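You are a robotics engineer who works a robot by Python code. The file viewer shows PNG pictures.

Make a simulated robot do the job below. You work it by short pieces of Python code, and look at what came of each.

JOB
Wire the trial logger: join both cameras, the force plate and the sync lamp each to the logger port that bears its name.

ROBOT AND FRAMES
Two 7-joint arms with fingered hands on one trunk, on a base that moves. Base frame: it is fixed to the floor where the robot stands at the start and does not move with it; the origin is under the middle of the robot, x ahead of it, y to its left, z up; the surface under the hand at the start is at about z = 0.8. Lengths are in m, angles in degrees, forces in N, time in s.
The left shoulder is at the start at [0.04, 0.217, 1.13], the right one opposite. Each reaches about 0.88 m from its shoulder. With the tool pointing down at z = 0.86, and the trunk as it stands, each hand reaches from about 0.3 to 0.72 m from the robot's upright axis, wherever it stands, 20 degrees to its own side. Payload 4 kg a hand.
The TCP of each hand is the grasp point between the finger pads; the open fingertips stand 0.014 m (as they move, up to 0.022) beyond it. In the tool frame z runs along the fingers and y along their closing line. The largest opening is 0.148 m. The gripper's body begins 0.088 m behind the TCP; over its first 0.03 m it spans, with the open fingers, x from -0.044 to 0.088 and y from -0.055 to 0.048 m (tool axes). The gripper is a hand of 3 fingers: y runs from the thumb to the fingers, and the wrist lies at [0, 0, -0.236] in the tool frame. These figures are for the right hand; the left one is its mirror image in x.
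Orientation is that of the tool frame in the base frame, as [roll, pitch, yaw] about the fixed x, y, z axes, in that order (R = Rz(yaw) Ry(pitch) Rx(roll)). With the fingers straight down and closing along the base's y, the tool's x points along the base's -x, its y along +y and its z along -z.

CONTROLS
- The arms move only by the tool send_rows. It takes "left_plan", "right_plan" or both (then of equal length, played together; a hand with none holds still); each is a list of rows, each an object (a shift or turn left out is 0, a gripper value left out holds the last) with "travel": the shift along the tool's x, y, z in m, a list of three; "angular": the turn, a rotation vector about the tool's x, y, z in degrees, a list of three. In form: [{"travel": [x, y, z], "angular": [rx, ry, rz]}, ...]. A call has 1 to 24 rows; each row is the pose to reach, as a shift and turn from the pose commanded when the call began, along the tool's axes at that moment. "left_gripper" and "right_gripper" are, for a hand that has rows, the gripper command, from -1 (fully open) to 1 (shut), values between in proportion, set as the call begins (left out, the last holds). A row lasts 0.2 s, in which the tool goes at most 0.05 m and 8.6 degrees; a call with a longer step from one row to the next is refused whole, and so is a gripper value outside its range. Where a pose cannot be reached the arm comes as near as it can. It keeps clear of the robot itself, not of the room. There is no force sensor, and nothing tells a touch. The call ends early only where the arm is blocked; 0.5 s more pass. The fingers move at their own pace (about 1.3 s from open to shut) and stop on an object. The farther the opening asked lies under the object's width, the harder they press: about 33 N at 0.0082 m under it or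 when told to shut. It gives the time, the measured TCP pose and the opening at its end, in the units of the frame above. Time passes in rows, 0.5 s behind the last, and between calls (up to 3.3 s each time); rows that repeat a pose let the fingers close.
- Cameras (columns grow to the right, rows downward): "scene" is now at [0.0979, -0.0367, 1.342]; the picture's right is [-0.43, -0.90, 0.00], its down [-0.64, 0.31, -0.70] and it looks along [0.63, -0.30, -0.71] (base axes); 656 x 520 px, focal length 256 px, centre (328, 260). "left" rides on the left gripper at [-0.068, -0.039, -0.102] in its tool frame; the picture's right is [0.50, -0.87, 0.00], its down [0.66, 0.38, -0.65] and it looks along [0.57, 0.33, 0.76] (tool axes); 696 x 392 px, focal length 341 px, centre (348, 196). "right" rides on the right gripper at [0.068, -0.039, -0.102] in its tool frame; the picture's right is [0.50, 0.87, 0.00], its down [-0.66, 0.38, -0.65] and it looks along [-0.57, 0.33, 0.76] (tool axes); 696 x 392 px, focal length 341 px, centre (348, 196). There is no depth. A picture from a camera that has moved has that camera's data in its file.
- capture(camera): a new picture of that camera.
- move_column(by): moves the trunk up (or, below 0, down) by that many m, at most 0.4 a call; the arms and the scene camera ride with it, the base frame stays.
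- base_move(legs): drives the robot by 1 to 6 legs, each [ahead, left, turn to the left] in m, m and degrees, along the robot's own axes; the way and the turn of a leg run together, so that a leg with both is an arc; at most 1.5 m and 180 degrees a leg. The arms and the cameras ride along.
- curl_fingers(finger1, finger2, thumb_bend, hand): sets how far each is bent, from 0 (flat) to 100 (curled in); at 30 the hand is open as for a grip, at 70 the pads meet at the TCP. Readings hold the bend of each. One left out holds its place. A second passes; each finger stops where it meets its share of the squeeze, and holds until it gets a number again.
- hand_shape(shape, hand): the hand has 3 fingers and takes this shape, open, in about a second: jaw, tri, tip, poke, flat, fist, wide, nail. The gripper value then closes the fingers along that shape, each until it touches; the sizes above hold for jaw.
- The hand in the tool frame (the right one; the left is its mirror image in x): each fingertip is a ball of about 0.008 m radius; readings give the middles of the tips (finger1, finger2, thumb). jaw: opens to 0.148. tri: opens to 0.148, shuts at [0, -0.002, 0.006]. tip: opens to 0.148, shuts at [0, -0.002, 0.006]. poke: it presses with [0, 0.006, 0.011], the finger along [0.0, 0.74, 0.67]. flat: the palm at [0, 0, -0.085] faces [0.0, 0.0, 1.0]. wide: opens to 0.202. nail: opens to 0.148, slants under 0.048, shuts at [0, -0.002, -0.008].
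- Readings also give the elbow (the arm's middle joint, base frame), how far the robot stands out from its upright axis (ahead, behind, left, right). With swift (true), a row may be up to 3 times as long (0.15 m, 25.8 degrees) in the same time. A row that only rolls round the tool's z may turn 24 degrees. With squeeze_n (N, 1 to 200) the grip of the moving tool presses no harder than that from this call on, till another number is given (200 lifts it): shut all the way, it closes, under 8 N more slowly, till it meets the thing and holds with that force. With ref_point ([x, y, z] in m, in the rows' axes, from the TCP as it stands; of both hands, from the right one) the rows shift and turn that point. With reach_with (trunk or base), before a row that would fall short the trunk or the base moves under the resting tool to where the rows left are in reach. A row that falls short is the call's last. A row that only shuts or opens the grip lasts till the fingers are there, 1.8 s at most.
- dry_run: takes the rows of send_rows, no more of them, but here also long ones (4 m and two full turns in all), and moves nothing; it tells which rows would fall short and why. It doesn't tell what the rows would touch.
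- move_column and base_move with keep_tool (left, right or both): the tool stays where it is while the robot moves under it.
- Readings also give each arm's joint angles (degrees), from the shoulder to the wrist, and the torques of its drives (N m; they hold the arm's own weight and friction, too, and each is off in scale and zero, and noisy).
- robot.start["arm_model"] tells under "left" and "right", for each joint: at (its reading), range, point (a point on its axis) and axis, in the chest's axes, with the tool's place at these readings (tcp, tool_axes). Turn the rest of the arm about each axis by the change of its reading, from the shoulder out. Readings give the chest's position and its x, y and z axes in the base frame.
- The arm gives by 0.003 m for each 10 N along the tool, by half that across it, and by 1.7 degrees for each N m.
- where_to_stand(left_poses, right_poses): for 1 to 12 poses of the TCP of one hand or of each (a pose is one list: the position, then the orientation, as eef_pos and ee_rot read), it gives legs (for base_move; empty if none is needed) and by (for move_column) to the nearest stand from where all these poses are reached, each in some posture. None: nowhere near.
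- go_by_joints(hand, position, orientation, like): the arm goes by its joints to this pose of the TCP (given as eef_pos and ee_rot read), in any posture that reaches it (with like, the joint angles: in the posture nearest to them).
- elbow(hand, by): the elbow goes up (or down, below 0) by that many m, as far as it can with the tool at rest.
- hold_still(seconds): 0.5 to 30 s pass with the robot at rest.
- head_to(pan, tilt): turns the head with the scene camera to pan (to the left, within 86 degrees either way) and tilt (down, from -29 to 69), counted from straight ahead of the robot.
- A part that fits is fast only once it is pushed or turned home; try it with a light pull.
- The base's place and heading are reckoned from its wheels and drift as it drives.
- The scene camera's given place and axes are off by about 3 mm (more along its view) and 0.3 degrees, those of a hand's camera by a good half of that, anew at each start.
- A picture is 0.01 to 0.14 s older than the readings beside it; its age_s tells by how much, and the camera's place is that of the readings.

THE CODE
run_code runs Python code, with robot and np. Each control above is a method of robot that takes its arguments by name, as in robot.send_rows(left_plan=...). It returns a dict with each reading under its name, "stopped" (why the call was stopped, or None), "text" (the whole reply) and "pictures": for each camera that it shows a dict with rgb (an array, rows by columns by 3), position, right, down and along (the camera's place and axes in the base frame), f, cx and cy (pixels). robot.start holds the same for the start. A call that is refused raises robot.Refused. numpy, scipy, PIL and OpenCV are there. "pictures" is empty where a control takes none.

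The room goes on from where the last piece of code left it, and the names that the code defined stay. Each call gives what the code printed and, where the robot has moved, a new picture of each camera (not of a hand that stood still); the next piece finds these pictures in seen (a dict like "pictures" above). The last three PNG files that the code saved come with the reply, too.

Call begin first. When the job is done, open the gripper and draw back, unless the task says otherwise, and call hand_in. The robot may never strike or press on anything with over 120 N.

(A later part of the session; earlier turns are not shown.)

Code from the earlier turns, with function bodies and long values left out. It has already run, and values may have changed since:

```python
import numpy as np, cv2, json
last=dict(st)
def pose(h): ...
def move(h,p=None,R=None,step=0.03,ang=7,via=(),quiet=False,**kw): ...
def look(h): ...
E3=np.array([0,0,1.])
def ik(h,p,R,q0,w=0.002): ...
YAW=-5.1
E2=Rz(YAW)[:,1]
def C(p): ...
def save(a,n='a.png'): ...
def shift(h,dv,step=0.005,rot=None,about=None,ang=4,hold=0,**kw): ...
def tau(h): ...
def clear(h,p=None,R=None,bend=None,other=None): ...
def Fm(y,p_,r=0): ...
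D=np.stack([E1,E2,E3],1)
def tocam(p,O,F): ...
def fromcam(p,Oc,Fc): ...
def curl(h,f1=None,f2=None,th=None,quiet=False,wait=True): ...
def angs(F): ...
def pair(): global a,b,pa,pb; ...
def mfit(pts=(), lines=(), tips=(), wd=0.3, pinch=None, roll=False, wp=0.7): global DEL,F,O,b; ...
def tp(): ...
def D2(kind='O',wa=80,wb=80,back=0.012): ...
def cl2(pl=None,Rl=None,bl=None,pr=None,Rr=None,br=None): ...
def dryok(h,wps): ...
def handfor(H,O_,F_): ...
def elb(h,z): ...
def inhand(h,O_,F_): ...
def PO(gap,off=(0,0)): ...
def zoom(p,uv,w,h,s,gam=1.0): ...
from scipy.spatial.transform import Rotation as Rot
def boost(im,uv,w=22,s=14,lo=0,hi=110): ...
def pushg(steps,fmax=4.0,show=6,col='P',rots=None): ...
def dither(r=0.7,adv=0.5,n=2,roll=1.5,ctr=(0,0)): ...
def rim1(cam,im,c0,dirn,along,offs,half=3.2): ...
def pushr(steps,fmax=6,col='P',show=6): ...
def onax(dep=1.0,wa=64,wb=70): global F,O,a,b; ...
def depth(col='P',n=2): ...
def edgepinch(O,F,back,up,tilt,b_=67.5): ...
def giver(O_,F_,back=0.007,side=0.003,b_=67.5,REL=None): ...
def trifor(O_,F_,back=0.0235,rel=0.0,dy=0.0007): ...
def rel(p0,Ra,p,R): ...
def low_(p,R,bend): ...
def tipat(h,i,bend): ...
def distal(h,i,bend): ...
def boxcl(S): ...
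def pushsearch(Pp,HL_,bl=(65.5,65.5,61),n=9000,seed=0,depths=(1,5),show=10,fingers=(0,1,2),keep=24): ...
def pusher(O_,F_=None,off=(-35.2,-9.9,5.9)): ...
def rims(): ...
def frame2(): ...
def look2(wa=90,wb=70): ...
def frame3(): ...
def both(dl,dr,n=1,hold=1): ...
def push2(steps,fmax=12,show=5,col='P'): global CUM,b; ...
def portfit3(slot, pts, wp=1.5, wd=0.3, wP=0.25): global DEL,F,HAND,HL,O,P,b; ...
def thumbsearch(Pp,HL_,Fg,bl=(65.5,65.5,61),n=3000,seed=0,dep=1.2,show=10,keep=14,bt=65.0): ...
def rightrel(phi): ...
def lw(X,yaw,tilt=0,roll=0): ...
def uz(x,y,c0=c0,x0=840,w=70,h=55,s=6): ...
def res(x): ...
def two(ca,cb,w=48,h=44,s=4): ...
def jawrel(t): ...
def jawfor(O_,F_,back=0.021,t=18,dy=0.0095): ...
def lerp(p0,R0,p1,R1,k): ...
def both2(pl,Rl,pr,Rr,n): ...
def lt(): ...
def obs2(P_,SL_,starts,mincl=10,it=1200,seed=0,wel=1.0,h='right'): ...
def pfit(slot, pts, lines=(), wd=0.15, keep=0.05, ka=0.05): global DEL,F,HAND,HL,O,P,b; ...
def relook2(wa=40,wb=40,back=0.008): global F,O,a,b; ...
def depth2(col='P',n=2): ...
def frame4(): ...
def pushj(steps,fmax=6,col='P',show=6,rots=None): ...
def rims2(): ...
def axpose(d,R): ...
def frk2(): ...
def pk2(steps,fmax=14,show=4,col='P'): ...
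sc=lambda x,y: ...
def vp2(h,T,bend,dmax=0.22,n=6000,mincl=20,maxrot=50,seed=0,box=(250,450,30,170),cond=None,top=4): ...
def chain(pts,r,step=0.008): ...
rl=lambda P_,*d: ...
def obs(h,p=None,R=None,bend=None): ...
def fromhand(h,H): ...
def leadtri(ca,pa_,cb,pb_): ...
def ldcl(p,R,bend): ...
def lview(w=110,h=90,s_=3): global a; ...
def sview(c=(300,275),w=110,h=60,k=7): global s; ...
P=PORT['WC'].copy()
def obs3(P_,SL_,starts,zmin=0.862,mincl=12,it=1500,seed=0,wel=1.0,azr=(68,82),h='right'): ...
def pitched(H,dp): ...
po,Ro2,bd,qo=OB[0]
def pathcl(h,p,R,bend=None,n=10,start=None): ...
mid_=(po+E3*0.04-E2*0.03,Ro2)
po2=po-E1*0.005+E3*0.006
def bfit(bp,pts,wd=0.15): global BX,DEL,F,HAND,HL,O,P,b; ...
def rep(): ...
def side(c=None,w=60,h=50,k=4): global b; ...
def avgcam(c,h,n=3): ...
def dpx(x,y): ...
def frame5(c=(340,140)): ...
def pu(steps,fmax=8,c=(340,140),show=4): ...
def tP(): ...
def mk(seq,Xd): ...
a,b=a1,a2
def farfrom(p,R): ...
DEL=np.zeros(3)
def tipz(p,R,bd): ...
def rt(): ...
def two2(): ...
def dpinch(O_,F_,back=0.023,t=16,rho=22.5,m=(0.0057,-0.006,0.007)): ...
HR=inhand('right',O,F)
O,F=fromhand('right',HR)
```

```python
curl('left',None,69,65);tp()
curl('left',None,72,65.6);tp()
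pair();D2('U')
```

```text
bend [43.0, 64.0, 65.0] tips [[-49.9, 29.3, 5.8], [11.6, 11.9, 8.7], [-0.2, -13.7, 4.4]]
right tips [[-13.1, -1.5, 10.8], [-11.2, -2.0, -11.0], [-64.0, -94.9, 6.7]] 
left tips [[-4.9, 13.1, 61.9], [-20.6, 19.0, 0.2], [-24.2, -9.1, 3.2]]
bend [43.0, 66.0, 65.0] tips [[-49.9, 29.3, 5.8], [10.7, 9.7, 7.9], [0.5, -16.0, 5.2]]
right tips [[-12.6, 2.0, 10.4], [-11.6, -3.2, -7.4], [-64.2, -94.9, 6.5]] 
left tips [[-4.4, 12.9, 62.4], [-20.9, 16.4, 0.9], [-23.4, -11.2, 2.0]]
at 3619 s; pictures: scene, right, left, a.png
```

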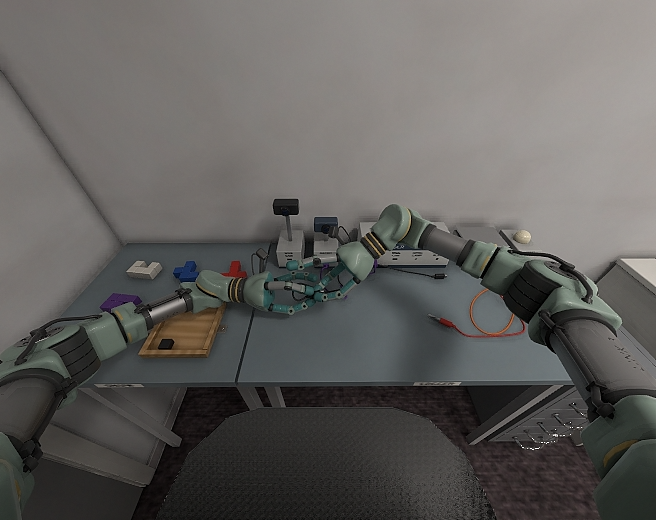

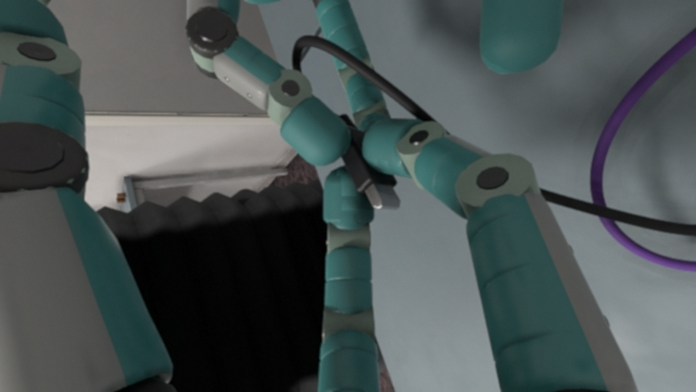

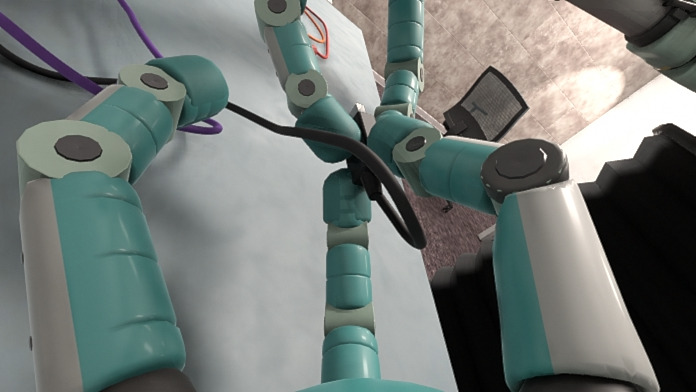

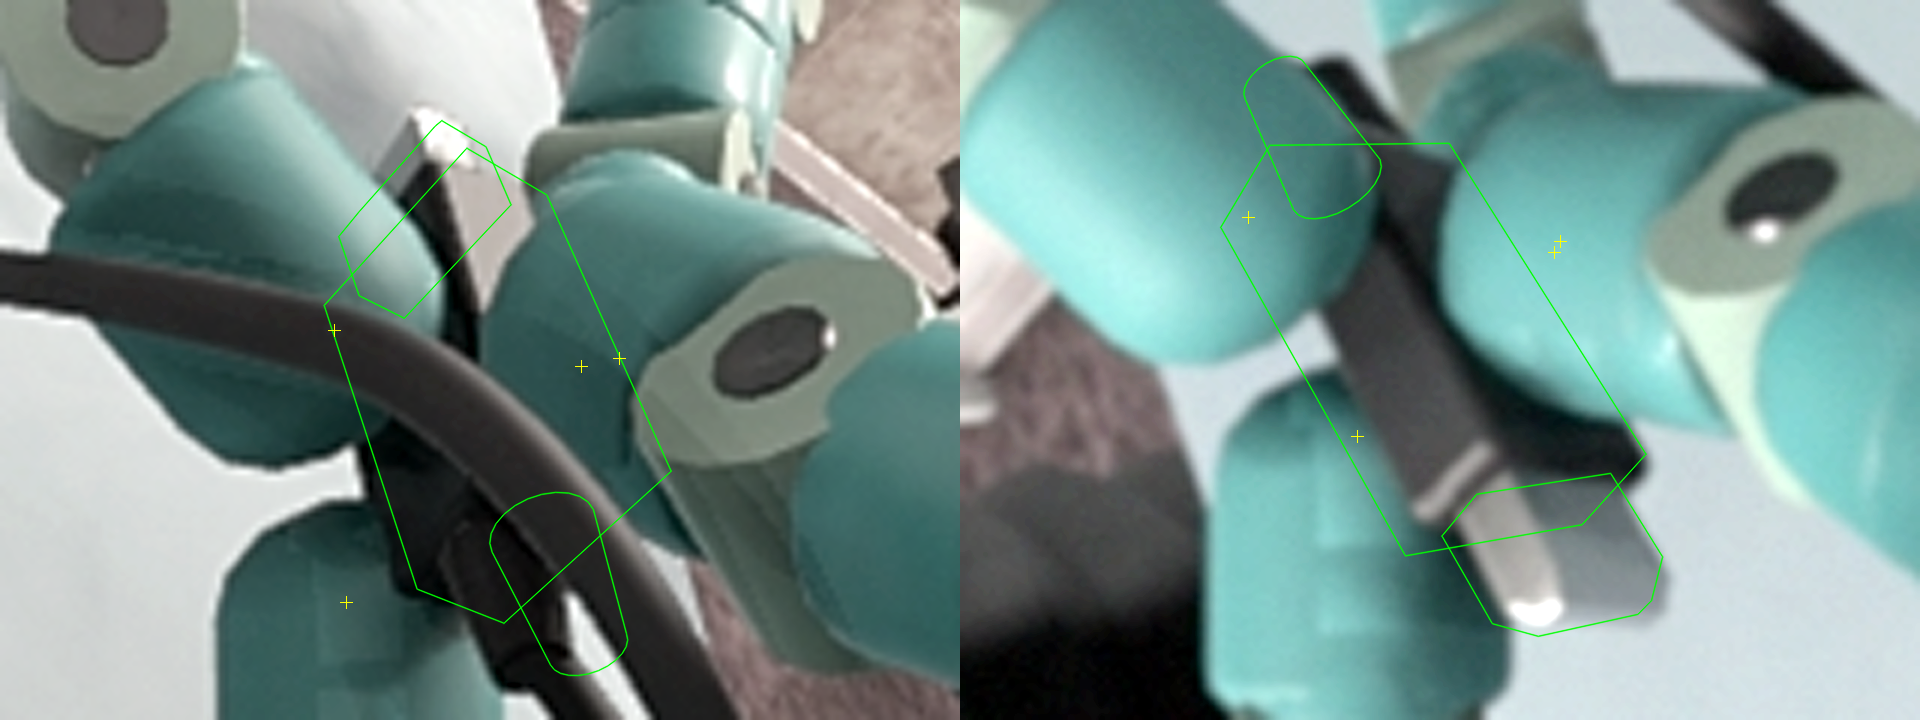

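```python
mfit([(1490,450,(0,-7.7,3.7)),(1425,515,(0,-7.7,-3.7)),(1645,465,(0,7.7,3.7)),(1535,608,(9.5,-5.5,0)),(1325,72,(-38,0,0)),(428,122,(9.5,-5.5,0)),(535,668,(-38,0,0)),(400,588,(-28,7.7,3.7))],roll=True)
D2('U')
```

```text
d [-0.4 -5.3  0.1] dO [-1.7 -3.9 -2.5] ypr [-77.9   4.5 -99.3] res [ 0.3 -0.1 -0.6  0.4 -0.1 -0.5  1.1  0.1 -0.7  0.4  1.4 -0.8 -0.3 -1.  -0.9  1.9]
right tips [[-10.4, -2.6, 11.5], [-9.5, -5.5, -7.4], [-55.2, -101.8, -9.8]] 
left tips [[-9.6, -0.8, 65.3], [-25.7, 11.6, 4.9], [-26.1, -16.0, 1.3]]
at 3619 s; pictures: a.png
```

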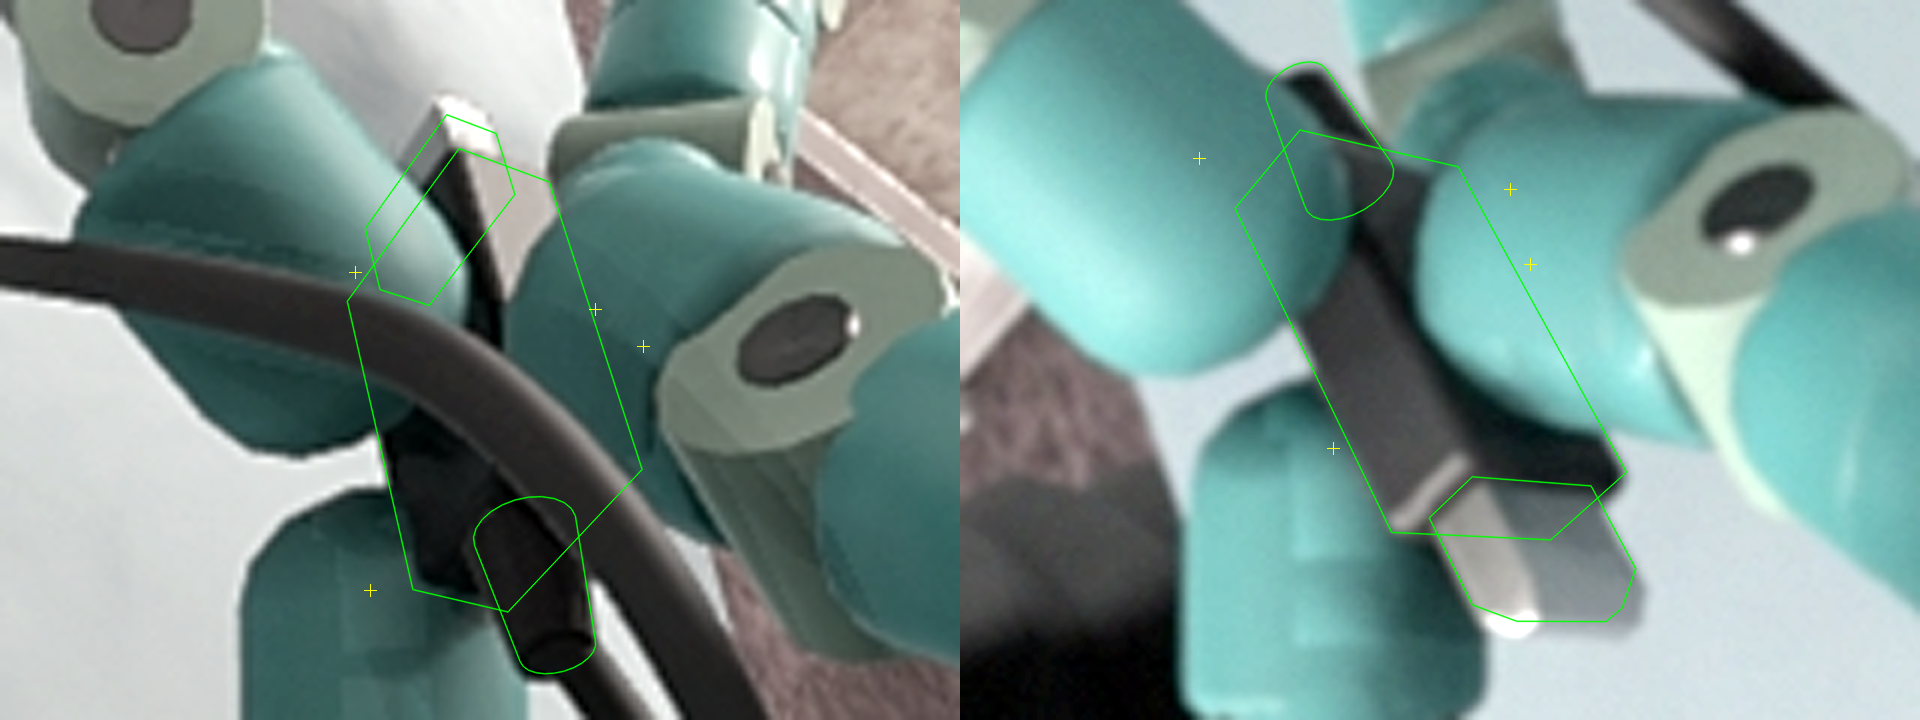

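```python
HAND=tocam(a,O,F)
curl('right',66,66,None);tp()
curl('right',63,63,None);tp()
pair();O,F=fromcam(a,*HAND);D2('U')
```

```text
bend [66.0, 66.0, 30.0] tips [[14.3, 7.5, 5.8], [-13.1, 8.7, 5.1], [0.7, -100.9, -3.2]]
right tips [[-9.9, -4.6, 14.3], [-5.8, -2.6, -12.7], [-55.4, -101.6, -9.3]] 
left tips [[-9.8, -0.7, 65.3], [-25.9, 11.7, 4.9], [-26.3, -15.9, 1.4]]
bend [63.0, 63.0, 30.0] tips [[18.1, 11.0, 5.7], [-17.8, 11.1, 5.7], [0.7, -100.9, -3.2]]
right tips [[-8.4, -1.9, 18.4], [-4.5, 0.0, -17.2], [-55.3, -101.5, -9.3]] 
left tips [[-9.8, -0.7, 65.3], [-25.9, 11.7, 4.9], [-26.3, -15.9, 1.4]]
at 3624 s; pictures: scene, a.png
```

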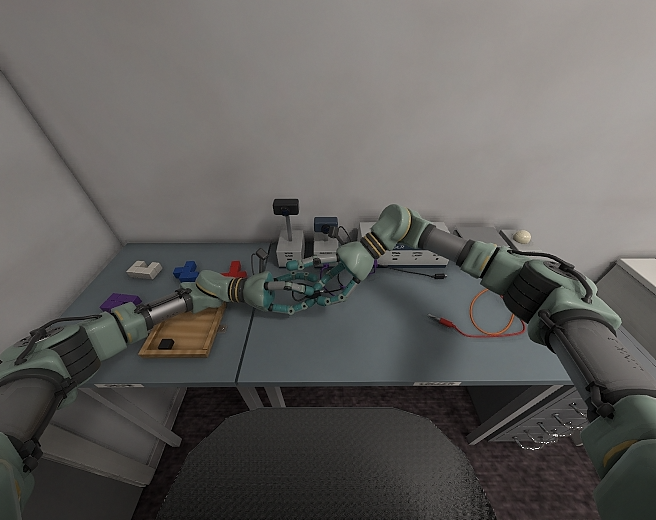

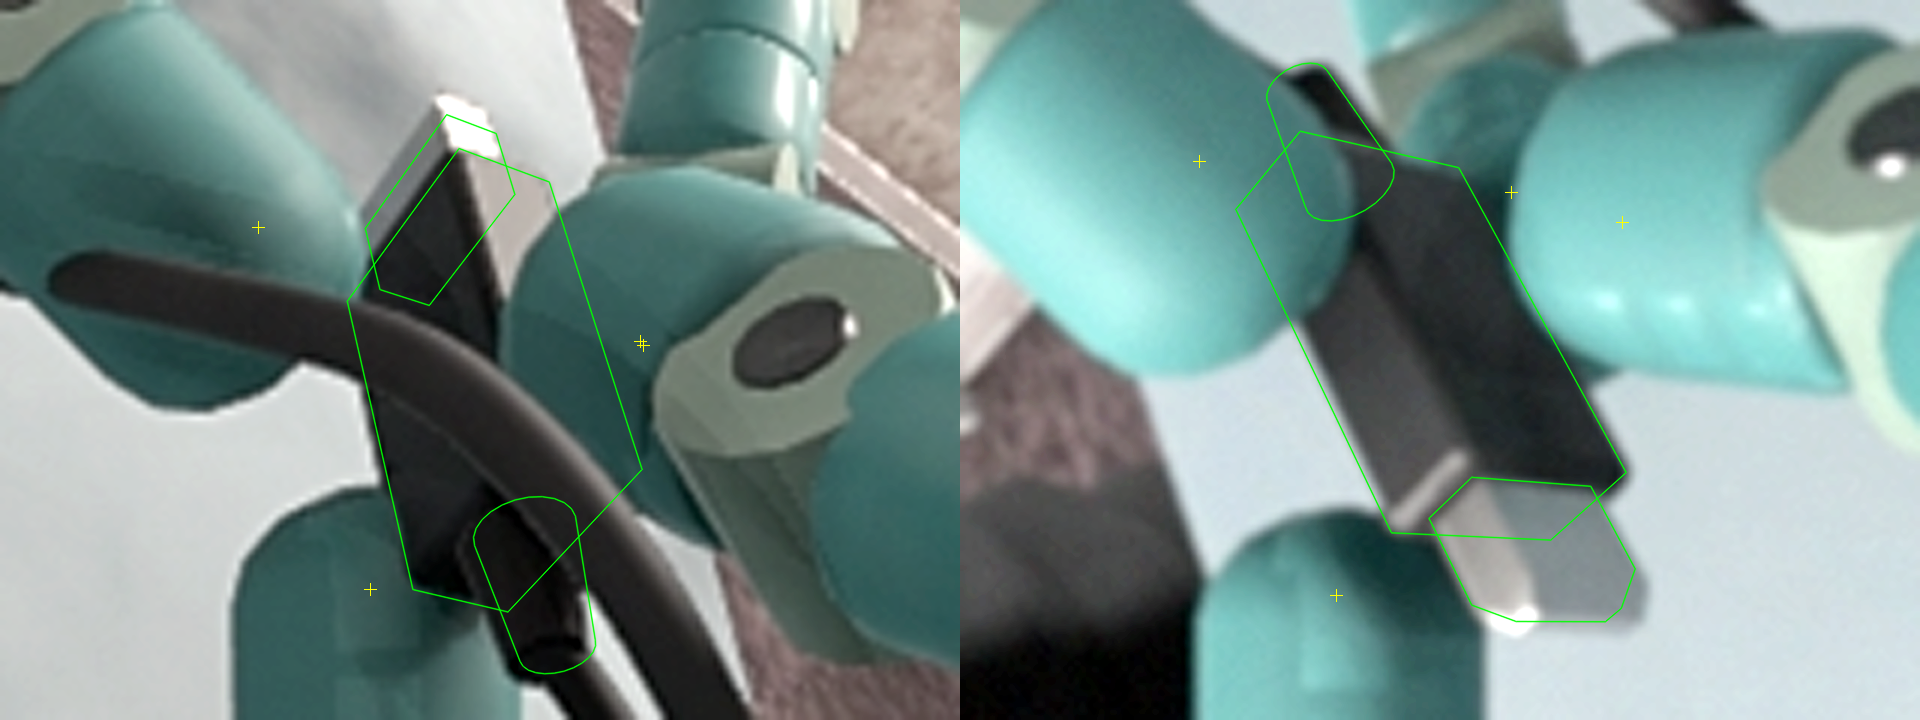

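```python
pr,Rr=pose('right')
print(np.round(Rr[:,2]@F,2))
shift('right',-Rr[:,2]*0.012+F[:,0]*0.016,step=0.005)
pair();O,F=fromcam(a,*HAND);D2('U');tp()
```

```text
[-0.86  0.51 -0.07]
right tips [[16.7, -8.8, 19.2], [20.7, -6.9, -16.5], [-30.4, -108.4, -8.5]] 
left tips [[-9.6, -0.8, 65.2], [-25.6, 11.5, 4.8], [-26.1, -16.0, 1.3]]
at 3626 s; pictures: scene, right, a.png
```

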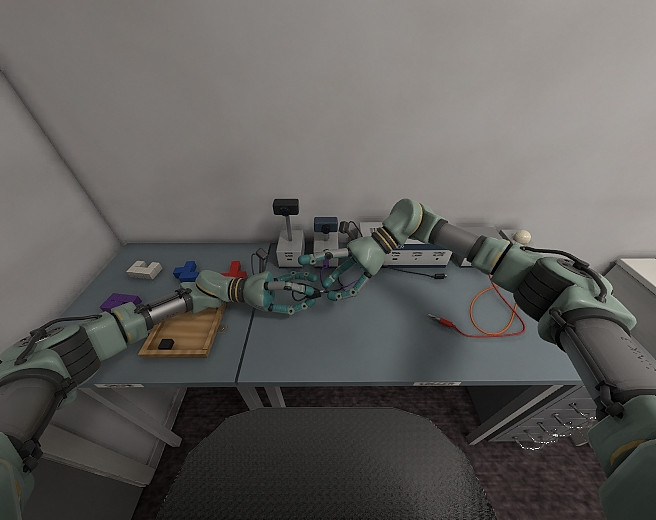

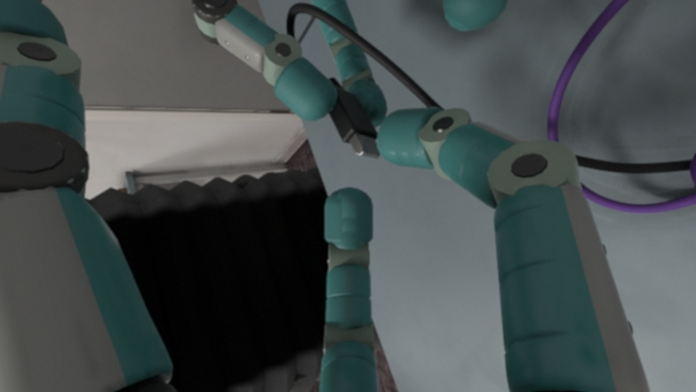

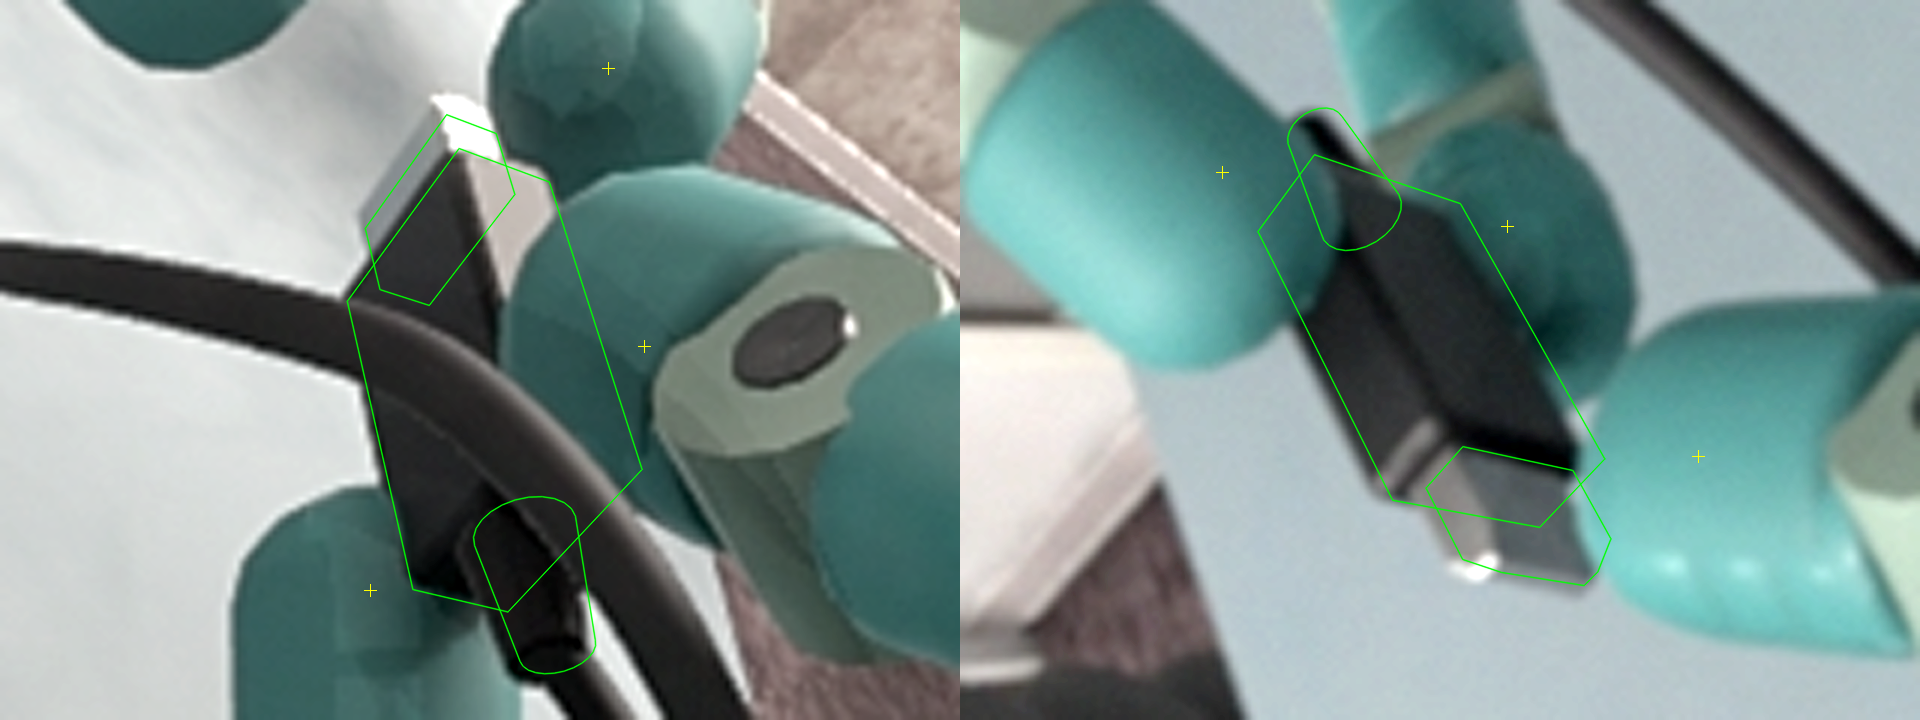

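```python
mfit([(433,98,(9.5,-6,2.25)),(474,108,(9.5,-6,-2.25)),(360,210,(9.5,6,2.25)),(460,153,(0,-7.7,3.7)),(545,175,(0,-7.7,-3.7)),(345,290,(0,7.7,3.7)),(415,585,(-28,7.7,3.7)),(545,660,(-38,0,0)),
(1440,428,(0,-7.7,3.7)),(1380,495,(0,-7.7,-3.7)),(1578,455,(0,7.7,3.7)),(1475,570,(9.5,-5.8,0)),(1597,575,(9.5,5.5,2.25))],tips=[(1690,470,0.3),(600,80,0.3)],roll=True)
HL=inhand('left',O,F);HAND=tocam(a,O,F);D2('U');print(DEL);rep()
```

```text
d [ 6.  11.1  2.5] dO [ 6.5 11.2  4.9] ypr [ -83.1    1.  -100. ] res [ 0.7 -2.5  3.1 -0.4 -0.9  0.9 -0.9 -2.9  0.6 -0.2 -0.3  3.2 -2.2  2.7  1.2 -0.4  0.5  0.7 -0.4  0.1  0.1 -0.1  0.9  1.1  0.6 -1.2 -7.3 -4.5  0.2 -0. ]
right tips [[14.5, -7.8, 20.1], [21.3, -5.7, -15.1], [-37.5, -103.2, -13.2]] 
left tips [[-3.9, 5.2, 58.4], [-14.2, 19.6, -2.8], [-16.4, -7.8, -6.9]]
[0.0041 0.0099 0.003 ]
z in D [ 0.98  0.05 -0.19] y [0.06 0.86 0.51] {'desk': 12, 'WC': 13, 'other': 8}
at 3626 s; pictures: a.png
```

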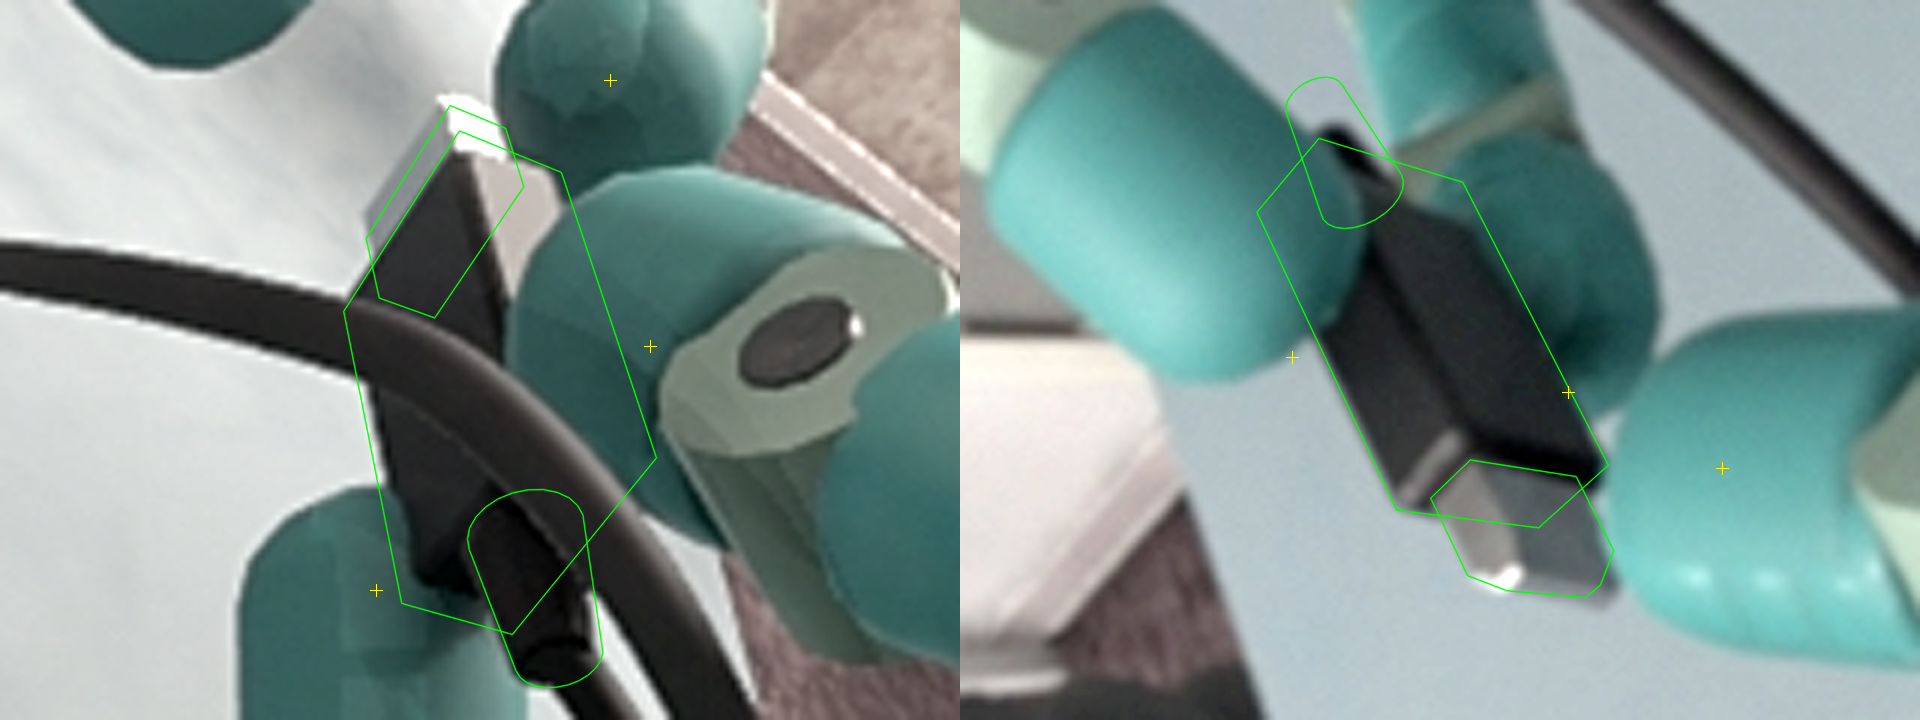

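```python
pts=[(440,98,(9.5,-6,2.25)),(480,108,(9.5,-6,-2.25)),(366,210,(9.5,6,2.25)),(466,153,(0,-7.5,3.5)),(551,175,(0,-7.5,-3.5)),(351,290,(0,7.5,3.5)),(421,585,(-28,7.5,3.5)),(551,660,(-38,0,0)),
(1463,438,(0,-7.5,3.5)),(1403,505,(0,-7.5,-3.5)),(1601,465,(0,7.5,3.5)),(1498,580,(9.5,-5.8,0)),(1620,585,(9.5,5.5,2.25)),(1328,135,(-38,0,0))]
mfit(pts,tips=[(1232,240,0.5),(1545,290,0.5),(610,75,0.4)],roll=True,wd=0.05)
HL=inhand('left',O,F);HAND=tocam(a,O,F);D2('U');print(DEL);rep()
```

```text
d [-3.5 -8.2 -2.8] dO [-4.3 -7.8 -3.5] ypr [-79.4   4.3 -99.5] res [ 0.4 -1.9  2.2 -0.2 -0.8 -0.9 -0.7 -0.4 -1.2  1.1  0.8  1.5 -0.7  1.2  0.3 -0.4 -0.1  0.6  0.2  0.  -0.1  1.2  0.4  0.1  0.7 -1.2 -0.7 -0.6  0.9 -0.2 -1.5
 -0.4 -0.8 -0.1]
right tips [[16.5, -7.4, 20.0], [21.3, -5.4, -15.5], [-30.6, -106.5, -9.5]] 
left tips [[-8.1, 0.8, 62.8], [-22.7, 13.7, 2.1], [-23.2, -13.8, -1.6]]
[0.0006 0.0017 0.0003]
z in D [ 0.96  0.11 -0.24] y [0.03 0.87 0.5 ] {'desk': 20, 'WC': 20, 'other': 7}
at 3626 s; pictures: a.png
```

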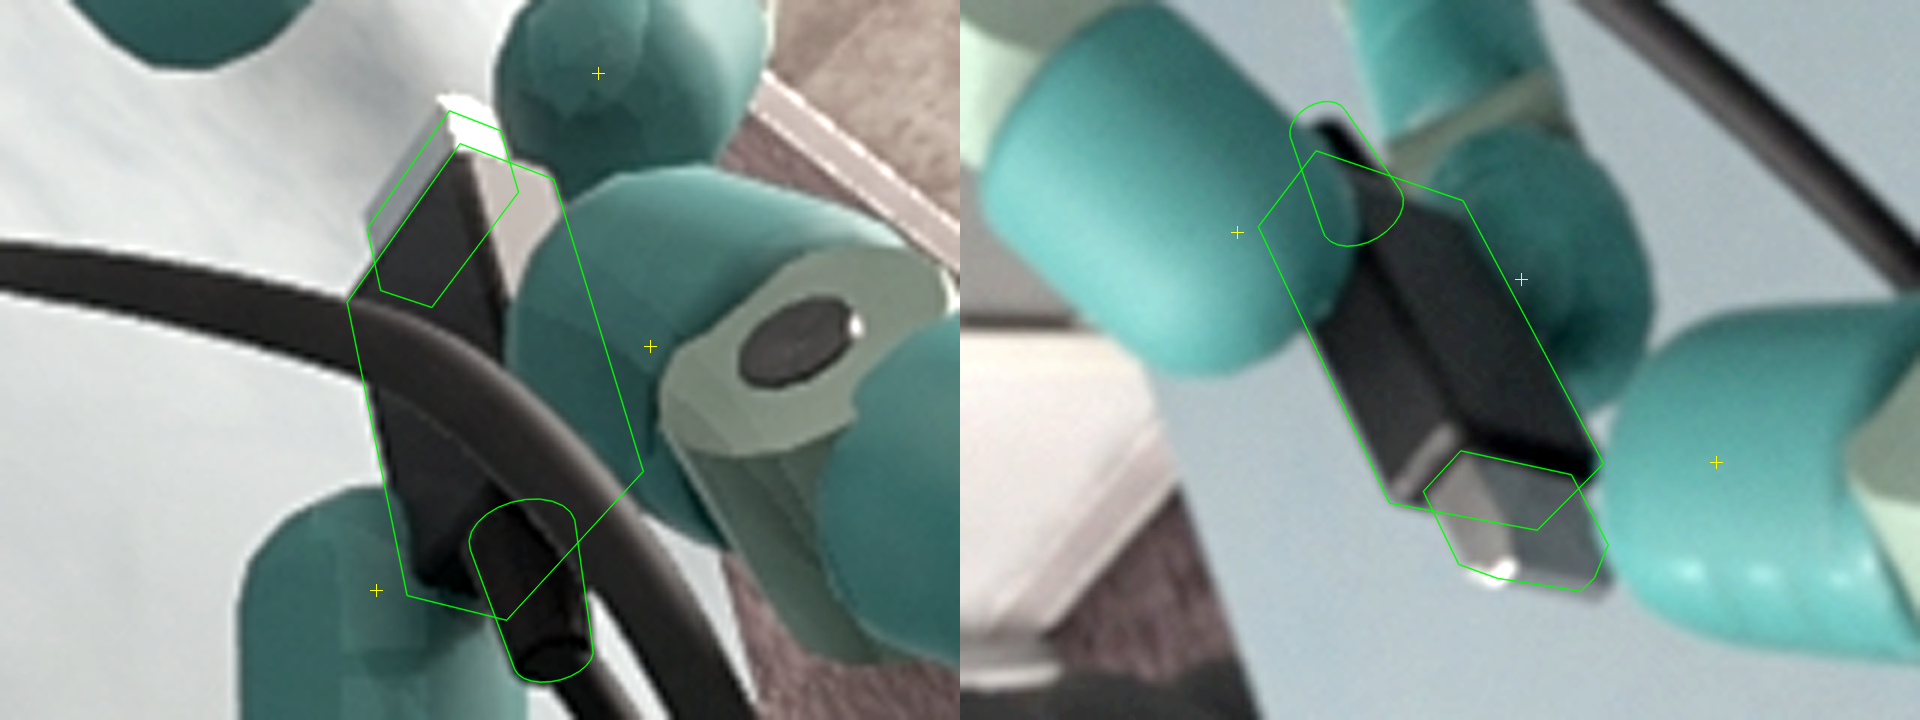

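```python
shift('right',-E2*0.07+E3*0.05,step=0.015)
curl('right',68,68,68)
print(P,mid_[0],po2)
O,F=fromhand('left',HL);print(O,angs(F))
# plan the swing
Xend=PO(70,(0,70));print(Xend)
q=np.array(last['left_joint angles'])
WP=[]
y0,p0_,r0=angs(F)
for k in range(1,7):
    s=k/6
    X=O+(Xend-O)*s; X[2]=max(X[2],O[2]+min(1,s*2)*(0.912-O[2]))
    Fk=Fm(y0+(YAW-y0)*s,p0_*(1-s),r0*(1-s))
    p_,R_=handfor(HL,X,Fk);WP.append((p_,R_))
    q,er,m_=ik('left',p_,R_,q);print(np.round(X,3),np.round(q),round(er,4),round(m_),clear('left',p_,R_))
print(angs(D))
```

```text
bend [68.0, 68.0, 68.0] tips [[10.4, 5.3, 7.1], [-10.3, 5.7, 5.8], [0.5, -13.0, 6.1]]
[0.7212 0.1371 0.8388] [0.6082 0.0182 0.9233] [0.6059 0.0485 0.8893]
[0.5329 0.0549 0.8948] [-79.3312   4.221  -99.5114]
[0.642  0.1442 0.9088]
[0.551 0.07  0.901] [  32.   36.  -36.   92.  -74.   60. -127.] 0.0003 45 {'desk': 49, 'WC': 104, 'other': 106}
[0.569 0.085 0.906] [  33.   45.  -44.  107.  -82.   32. -114.] 0.0001 37 {'desk': 57, 'WChead': 111, 'other': 114}
[0.587 0.1   0.912] [  22.   37.  -29.  118. -134.   42.  -90.] 0.0002 26 {'desk': 68, 'WChead': 111, 'other': 119}
[0.606 0.114 0.912] [  12.   12.   -8.  125. -164.   69. -117.] 0.0707 0 {'desk': 76, 'WChead': 110, 'other': 124}
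[0.624 0.129 0.912] [   6.  -23.   16.  122. -164.   67. -172.] 0.589 0 {'desk': 85, 'WChead': 105, 'other': 112}
[0.642 0.144 0.912] [   2.  -23.   10.  115. -164.   37. -172.] 0.9269 0 {'desk': 93, 'WChead': 94, 'other': 68}
[ 0. -0.  0.]
at 3631 s; pictures: scene, right
```

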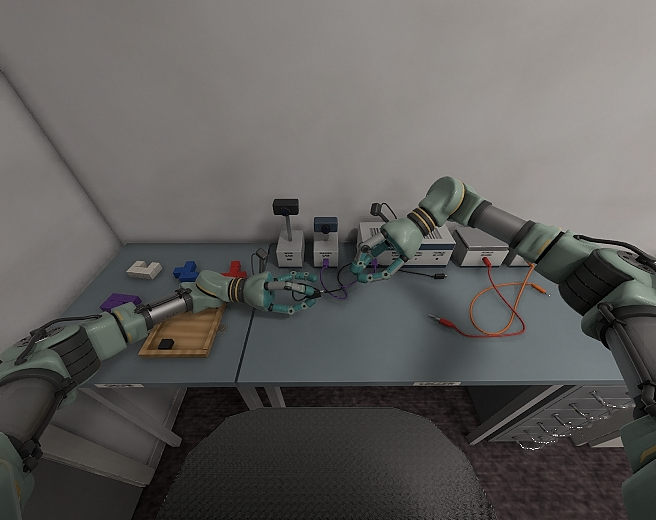

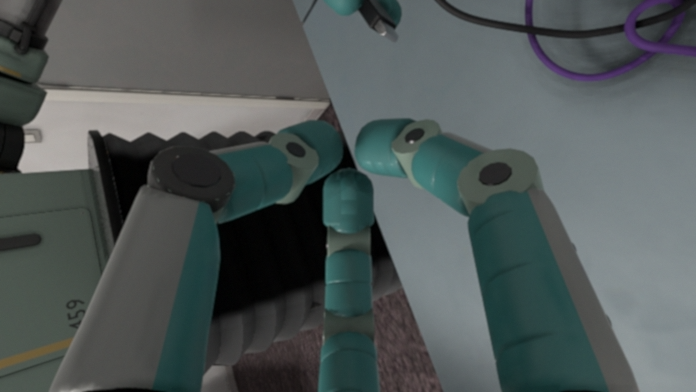

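```python
WP=[]
for k in range(1,7):
    s=k/6
    X=O+(Xend-O)*s; X[2]=max(X[2],O[2]+min(1,s*2)*(0.912-O[2]))
    Fk=Fm(y0*(1-s),p0_*(1-s),r0*(1-s))
    WP.append(handfor(HL,X,Fk))
t0=tau('left')
for k in range(2):
    move('left',*WP[k],step=0.012,ang=4)
elb('left',1.04)
print(last['left_bend'],np.round(np.array(last['left_fingertips'])*1e3,1))
q=np.array(last['left_joint angles'])
for p_,R_ in WP[2:]:
    q,er,m_=ik('left',p_,R_,q);print(np.round(q),round(er,4),round(m_),clear('left',p_,R_))
```

```text
left at [0.5485 0.0977 0.9001] err mm [-1.1 -0.9 -0.5] deg [-0.1  0.1 -0.2] q [50.9, 47.0, -71.4, 93.7, -31.3, 40.4, -147.7]
left at [0.5613 0.1138 0.9074] err mm [ 0.8  1.8 -1.4] deg [-0.3  0.1  0. ] q [50.6, 53.0, -73.5, 108.4, -34.7, 10.5, -141.9]
  elbow [0.3123, 0.553, 1.0088] [54.9, 53.7, -79.1, 108.7, -14.5, 8.9, -159.7]
[43.0, 66.0, 65.0] [[-49.9  29.3   5.8]
 [ 10.7   9.7   7.9]
 [  0.5 -16.    5.2]]
[  77.   53. -110.  120.  -30.  -32. -129.] 0.0001 24 {'desk': 68, 'WChead': 112, 'other': 117}
[  81.   46. -116.  127.   -4.  -66. -143.] 0.0001 17 {'desk': 76, 'WChead': 112, 'other': 121}
[  83.   36. -117.  128.   19. -100. -144.] 0.0001 16 {'desk': 85, 'WChead': 107, 'other': 103}
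[  82.   25. -115.  122.   45. -129. -140.] 0.0001 22 {'desk': 93, 'WChead': 94, 'other': 57}
at 3635 s; pictures: scene, left
```

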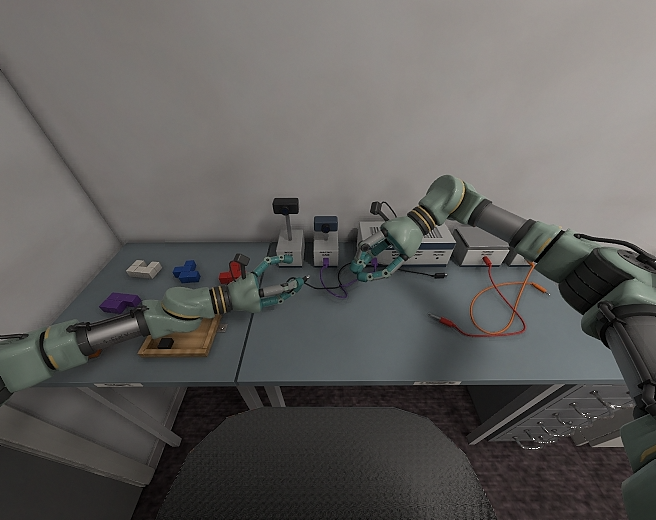

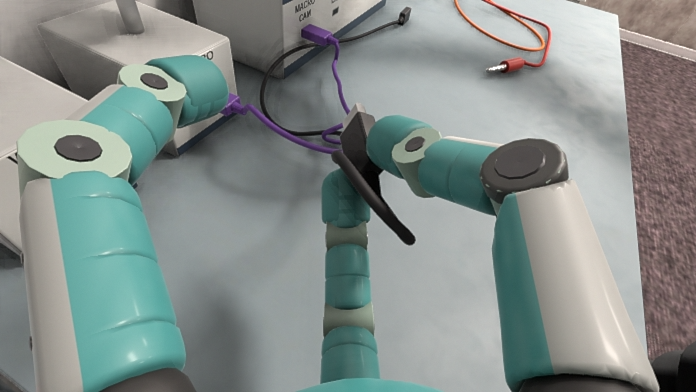

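```python
move('left',*WP[2],step=0.012,ang=4);elb('left',1.04)
print(dryok('left',*WP[3]) if 'dryok' in globals() else '')
print(last['left_bend'])
```

```text
left at [0.5707 0.1229 0.9169] err mm [-0.9 -0.3  0.1] deg [ 0.1 -0.1  0.3] q [63.6, 54.7, -91.5, 121.5, -14.8, -27.1, -152.2]
  elbow [0.3276, 0.5578, 1.0361] [63.6, 54.7, -91.5, 121.5, -14.8, -27.1, -152.2]
Traceback (most recent call last):
  File "code849", line 2, in <module>
    print(dryok('left',*WP[3]) if 'dryok' in globals() else '')
          ~~~~~^^^^^^^^^^^^^^^
TypeError: dryok() takes 2 positional arguments but 3 were given
at 3637 s; pictures: scene, left
```

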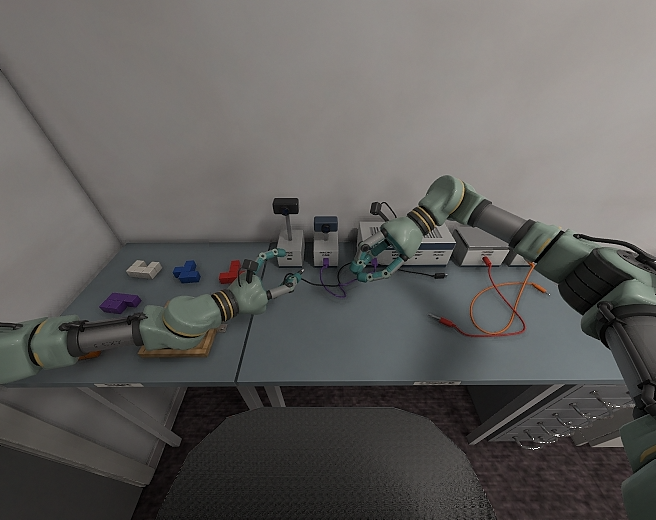

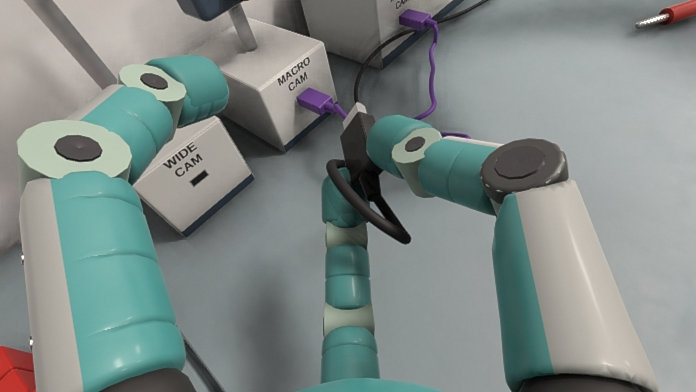

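```python
for k in (3,4,5):
    move('left',*WP[k],step=0.012,ang=4)
    if last['left_elbow'][2]<1.02: elb('left',1.04)
    print(last['left_elbow'],last['left_bend'],last.get('stopped'))
    if last.get('stopped'): break
```

```text
left at [0.5845 0.1311 0.9193] err mm [ 0.6 -1.1  0.8] deg [ 0.1 -0.1 -0.2] q [69.0, 49.1, -99.6, 128.0, -1.4, -61.7, -157.0]
[0.354, 0.5278, 1.0448] [43.0, 66.0, 65.0] None
left at [0.5963 0.1392 0.9183] err mm [-1.6 -0.3 -1.3] deg [-0.  -0.1 -0. ] q [70.5, 39.2, -101.7, 129.2, 15.8, -97.4, -158.0]
[0.3904, 0.4755, 1.0337] [43.0, 66.0, 65.0] None
left at [0.6172 0.1447 0.9218] err mm [ 2.8 -1.2  1.8] deg [0.3 0.2 0.3] q [72.2, 28.2, -102.1, 122.4, 37.5, -127.8, -153.8]
[0.4199, 0.4117, 1.0362] [43.0, 66.0, 65.0] None
at 3642 s; pictures: scene, left
```

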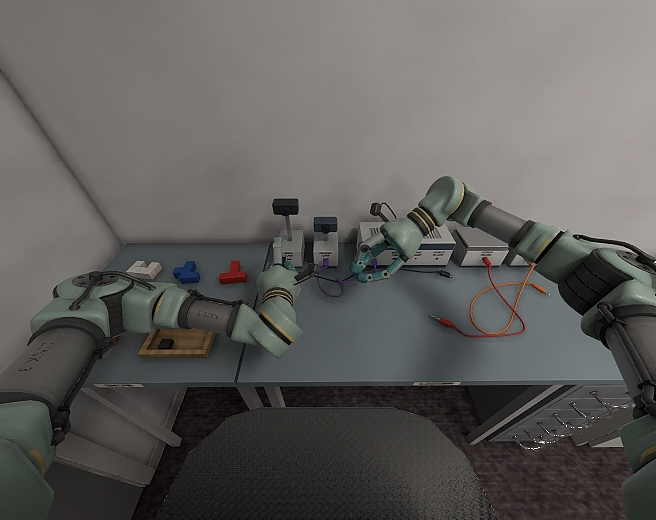

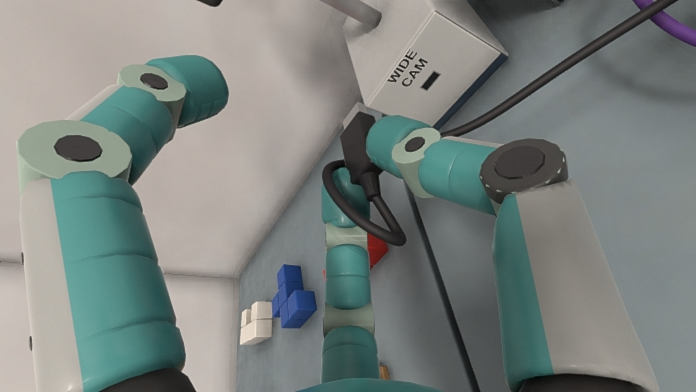

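```python
curl('left',52,None,None)
move('left',*handfor(HL,PO(35,(0,45)),D),step=0.01,ang=3)
print(dryok('right',[mid_,(po2,Ro2)]) if False else '')
print(pose('right')[0],last['right_joint angles'],mid_[0])
```

```text
bend [52.0, 68.0, 65.0] tips [[-35.8, 20.9, 6.7], [8.2, 9.3, 7.5], [0.1, -15.4, 6.4]]
left at [0.6493 0.1442 0.8916] err mm [ 0.1  1.4 -0.2] deg [-0.3 -0.2 -0.3] q [73.8, 26.9, -107.5, 113.4, 30.0, -115.7, -154.5]

[ 0.5323 -0.0338  0.9635] [78.8, 35.5, -77.7, 76.6, -74.0, 93.0, -97.2] [0.6082 0.0182 0.9233]
at 3647 s; pictures: scene, left
```

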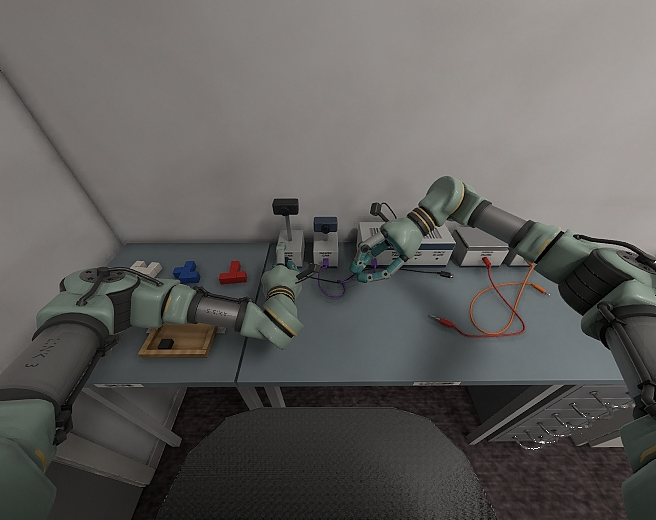

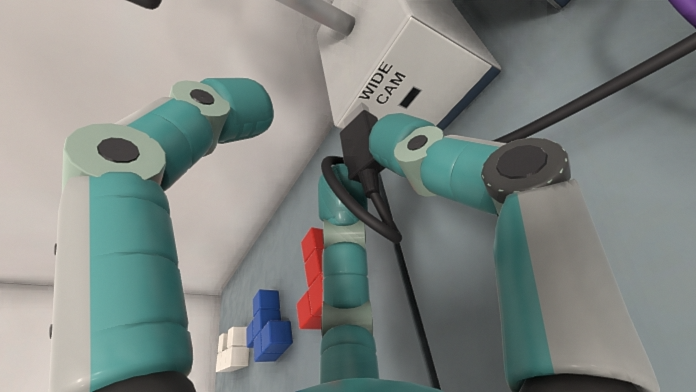

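```python
pr,Rr=pose('right')
up_=(pr+E3*0.02,Rr)
ok=dryok('right',[mid_,(po2,Ro2)])
print(ok,pathcl('right',*mid_),pathcl('right',po2,Ro2,start=mid_))
print([cl2(pr=p_,Rr=R_)[0] for p_,R_ in [lerp(pr,Rr,*mid_,s) for s in (0.25,0.5,0.75,1)]+[lerp(*mid_,po2,Ro2,s) for s in (0.5,1)]])
pl_,Rl_=handfor(HL,PO(-4),D);print(cl2(pl_,Rl_,None,po2,Ro2,None),clear('left',pl_,Rl_))
print(Rot.from_matrix(mid_[1]@Rr.T).as_rotvec(degrees=True))
save(zoom(C(look('left')),(365,160),80,70,6,gam=0.7),'a.png')
```

```text
True {'desk': 102, 'MChead': 71, 'other': 19, 'L1': 42} {'desk': 68, 'L1': 19, 'other': 9}
[np.float64(39.2), np.float64(33.9), np.float64(21.7), np.float64(21.0), np.float64(13.1), np.float64(8.8)]
(np.float64(-29.7), 40, 19) {'desk': 20, 'WC': 14, 'other': 70}
[-35.4602  62.4736 -64.8192]
at 3647 s; pictures: scene, a.png
```

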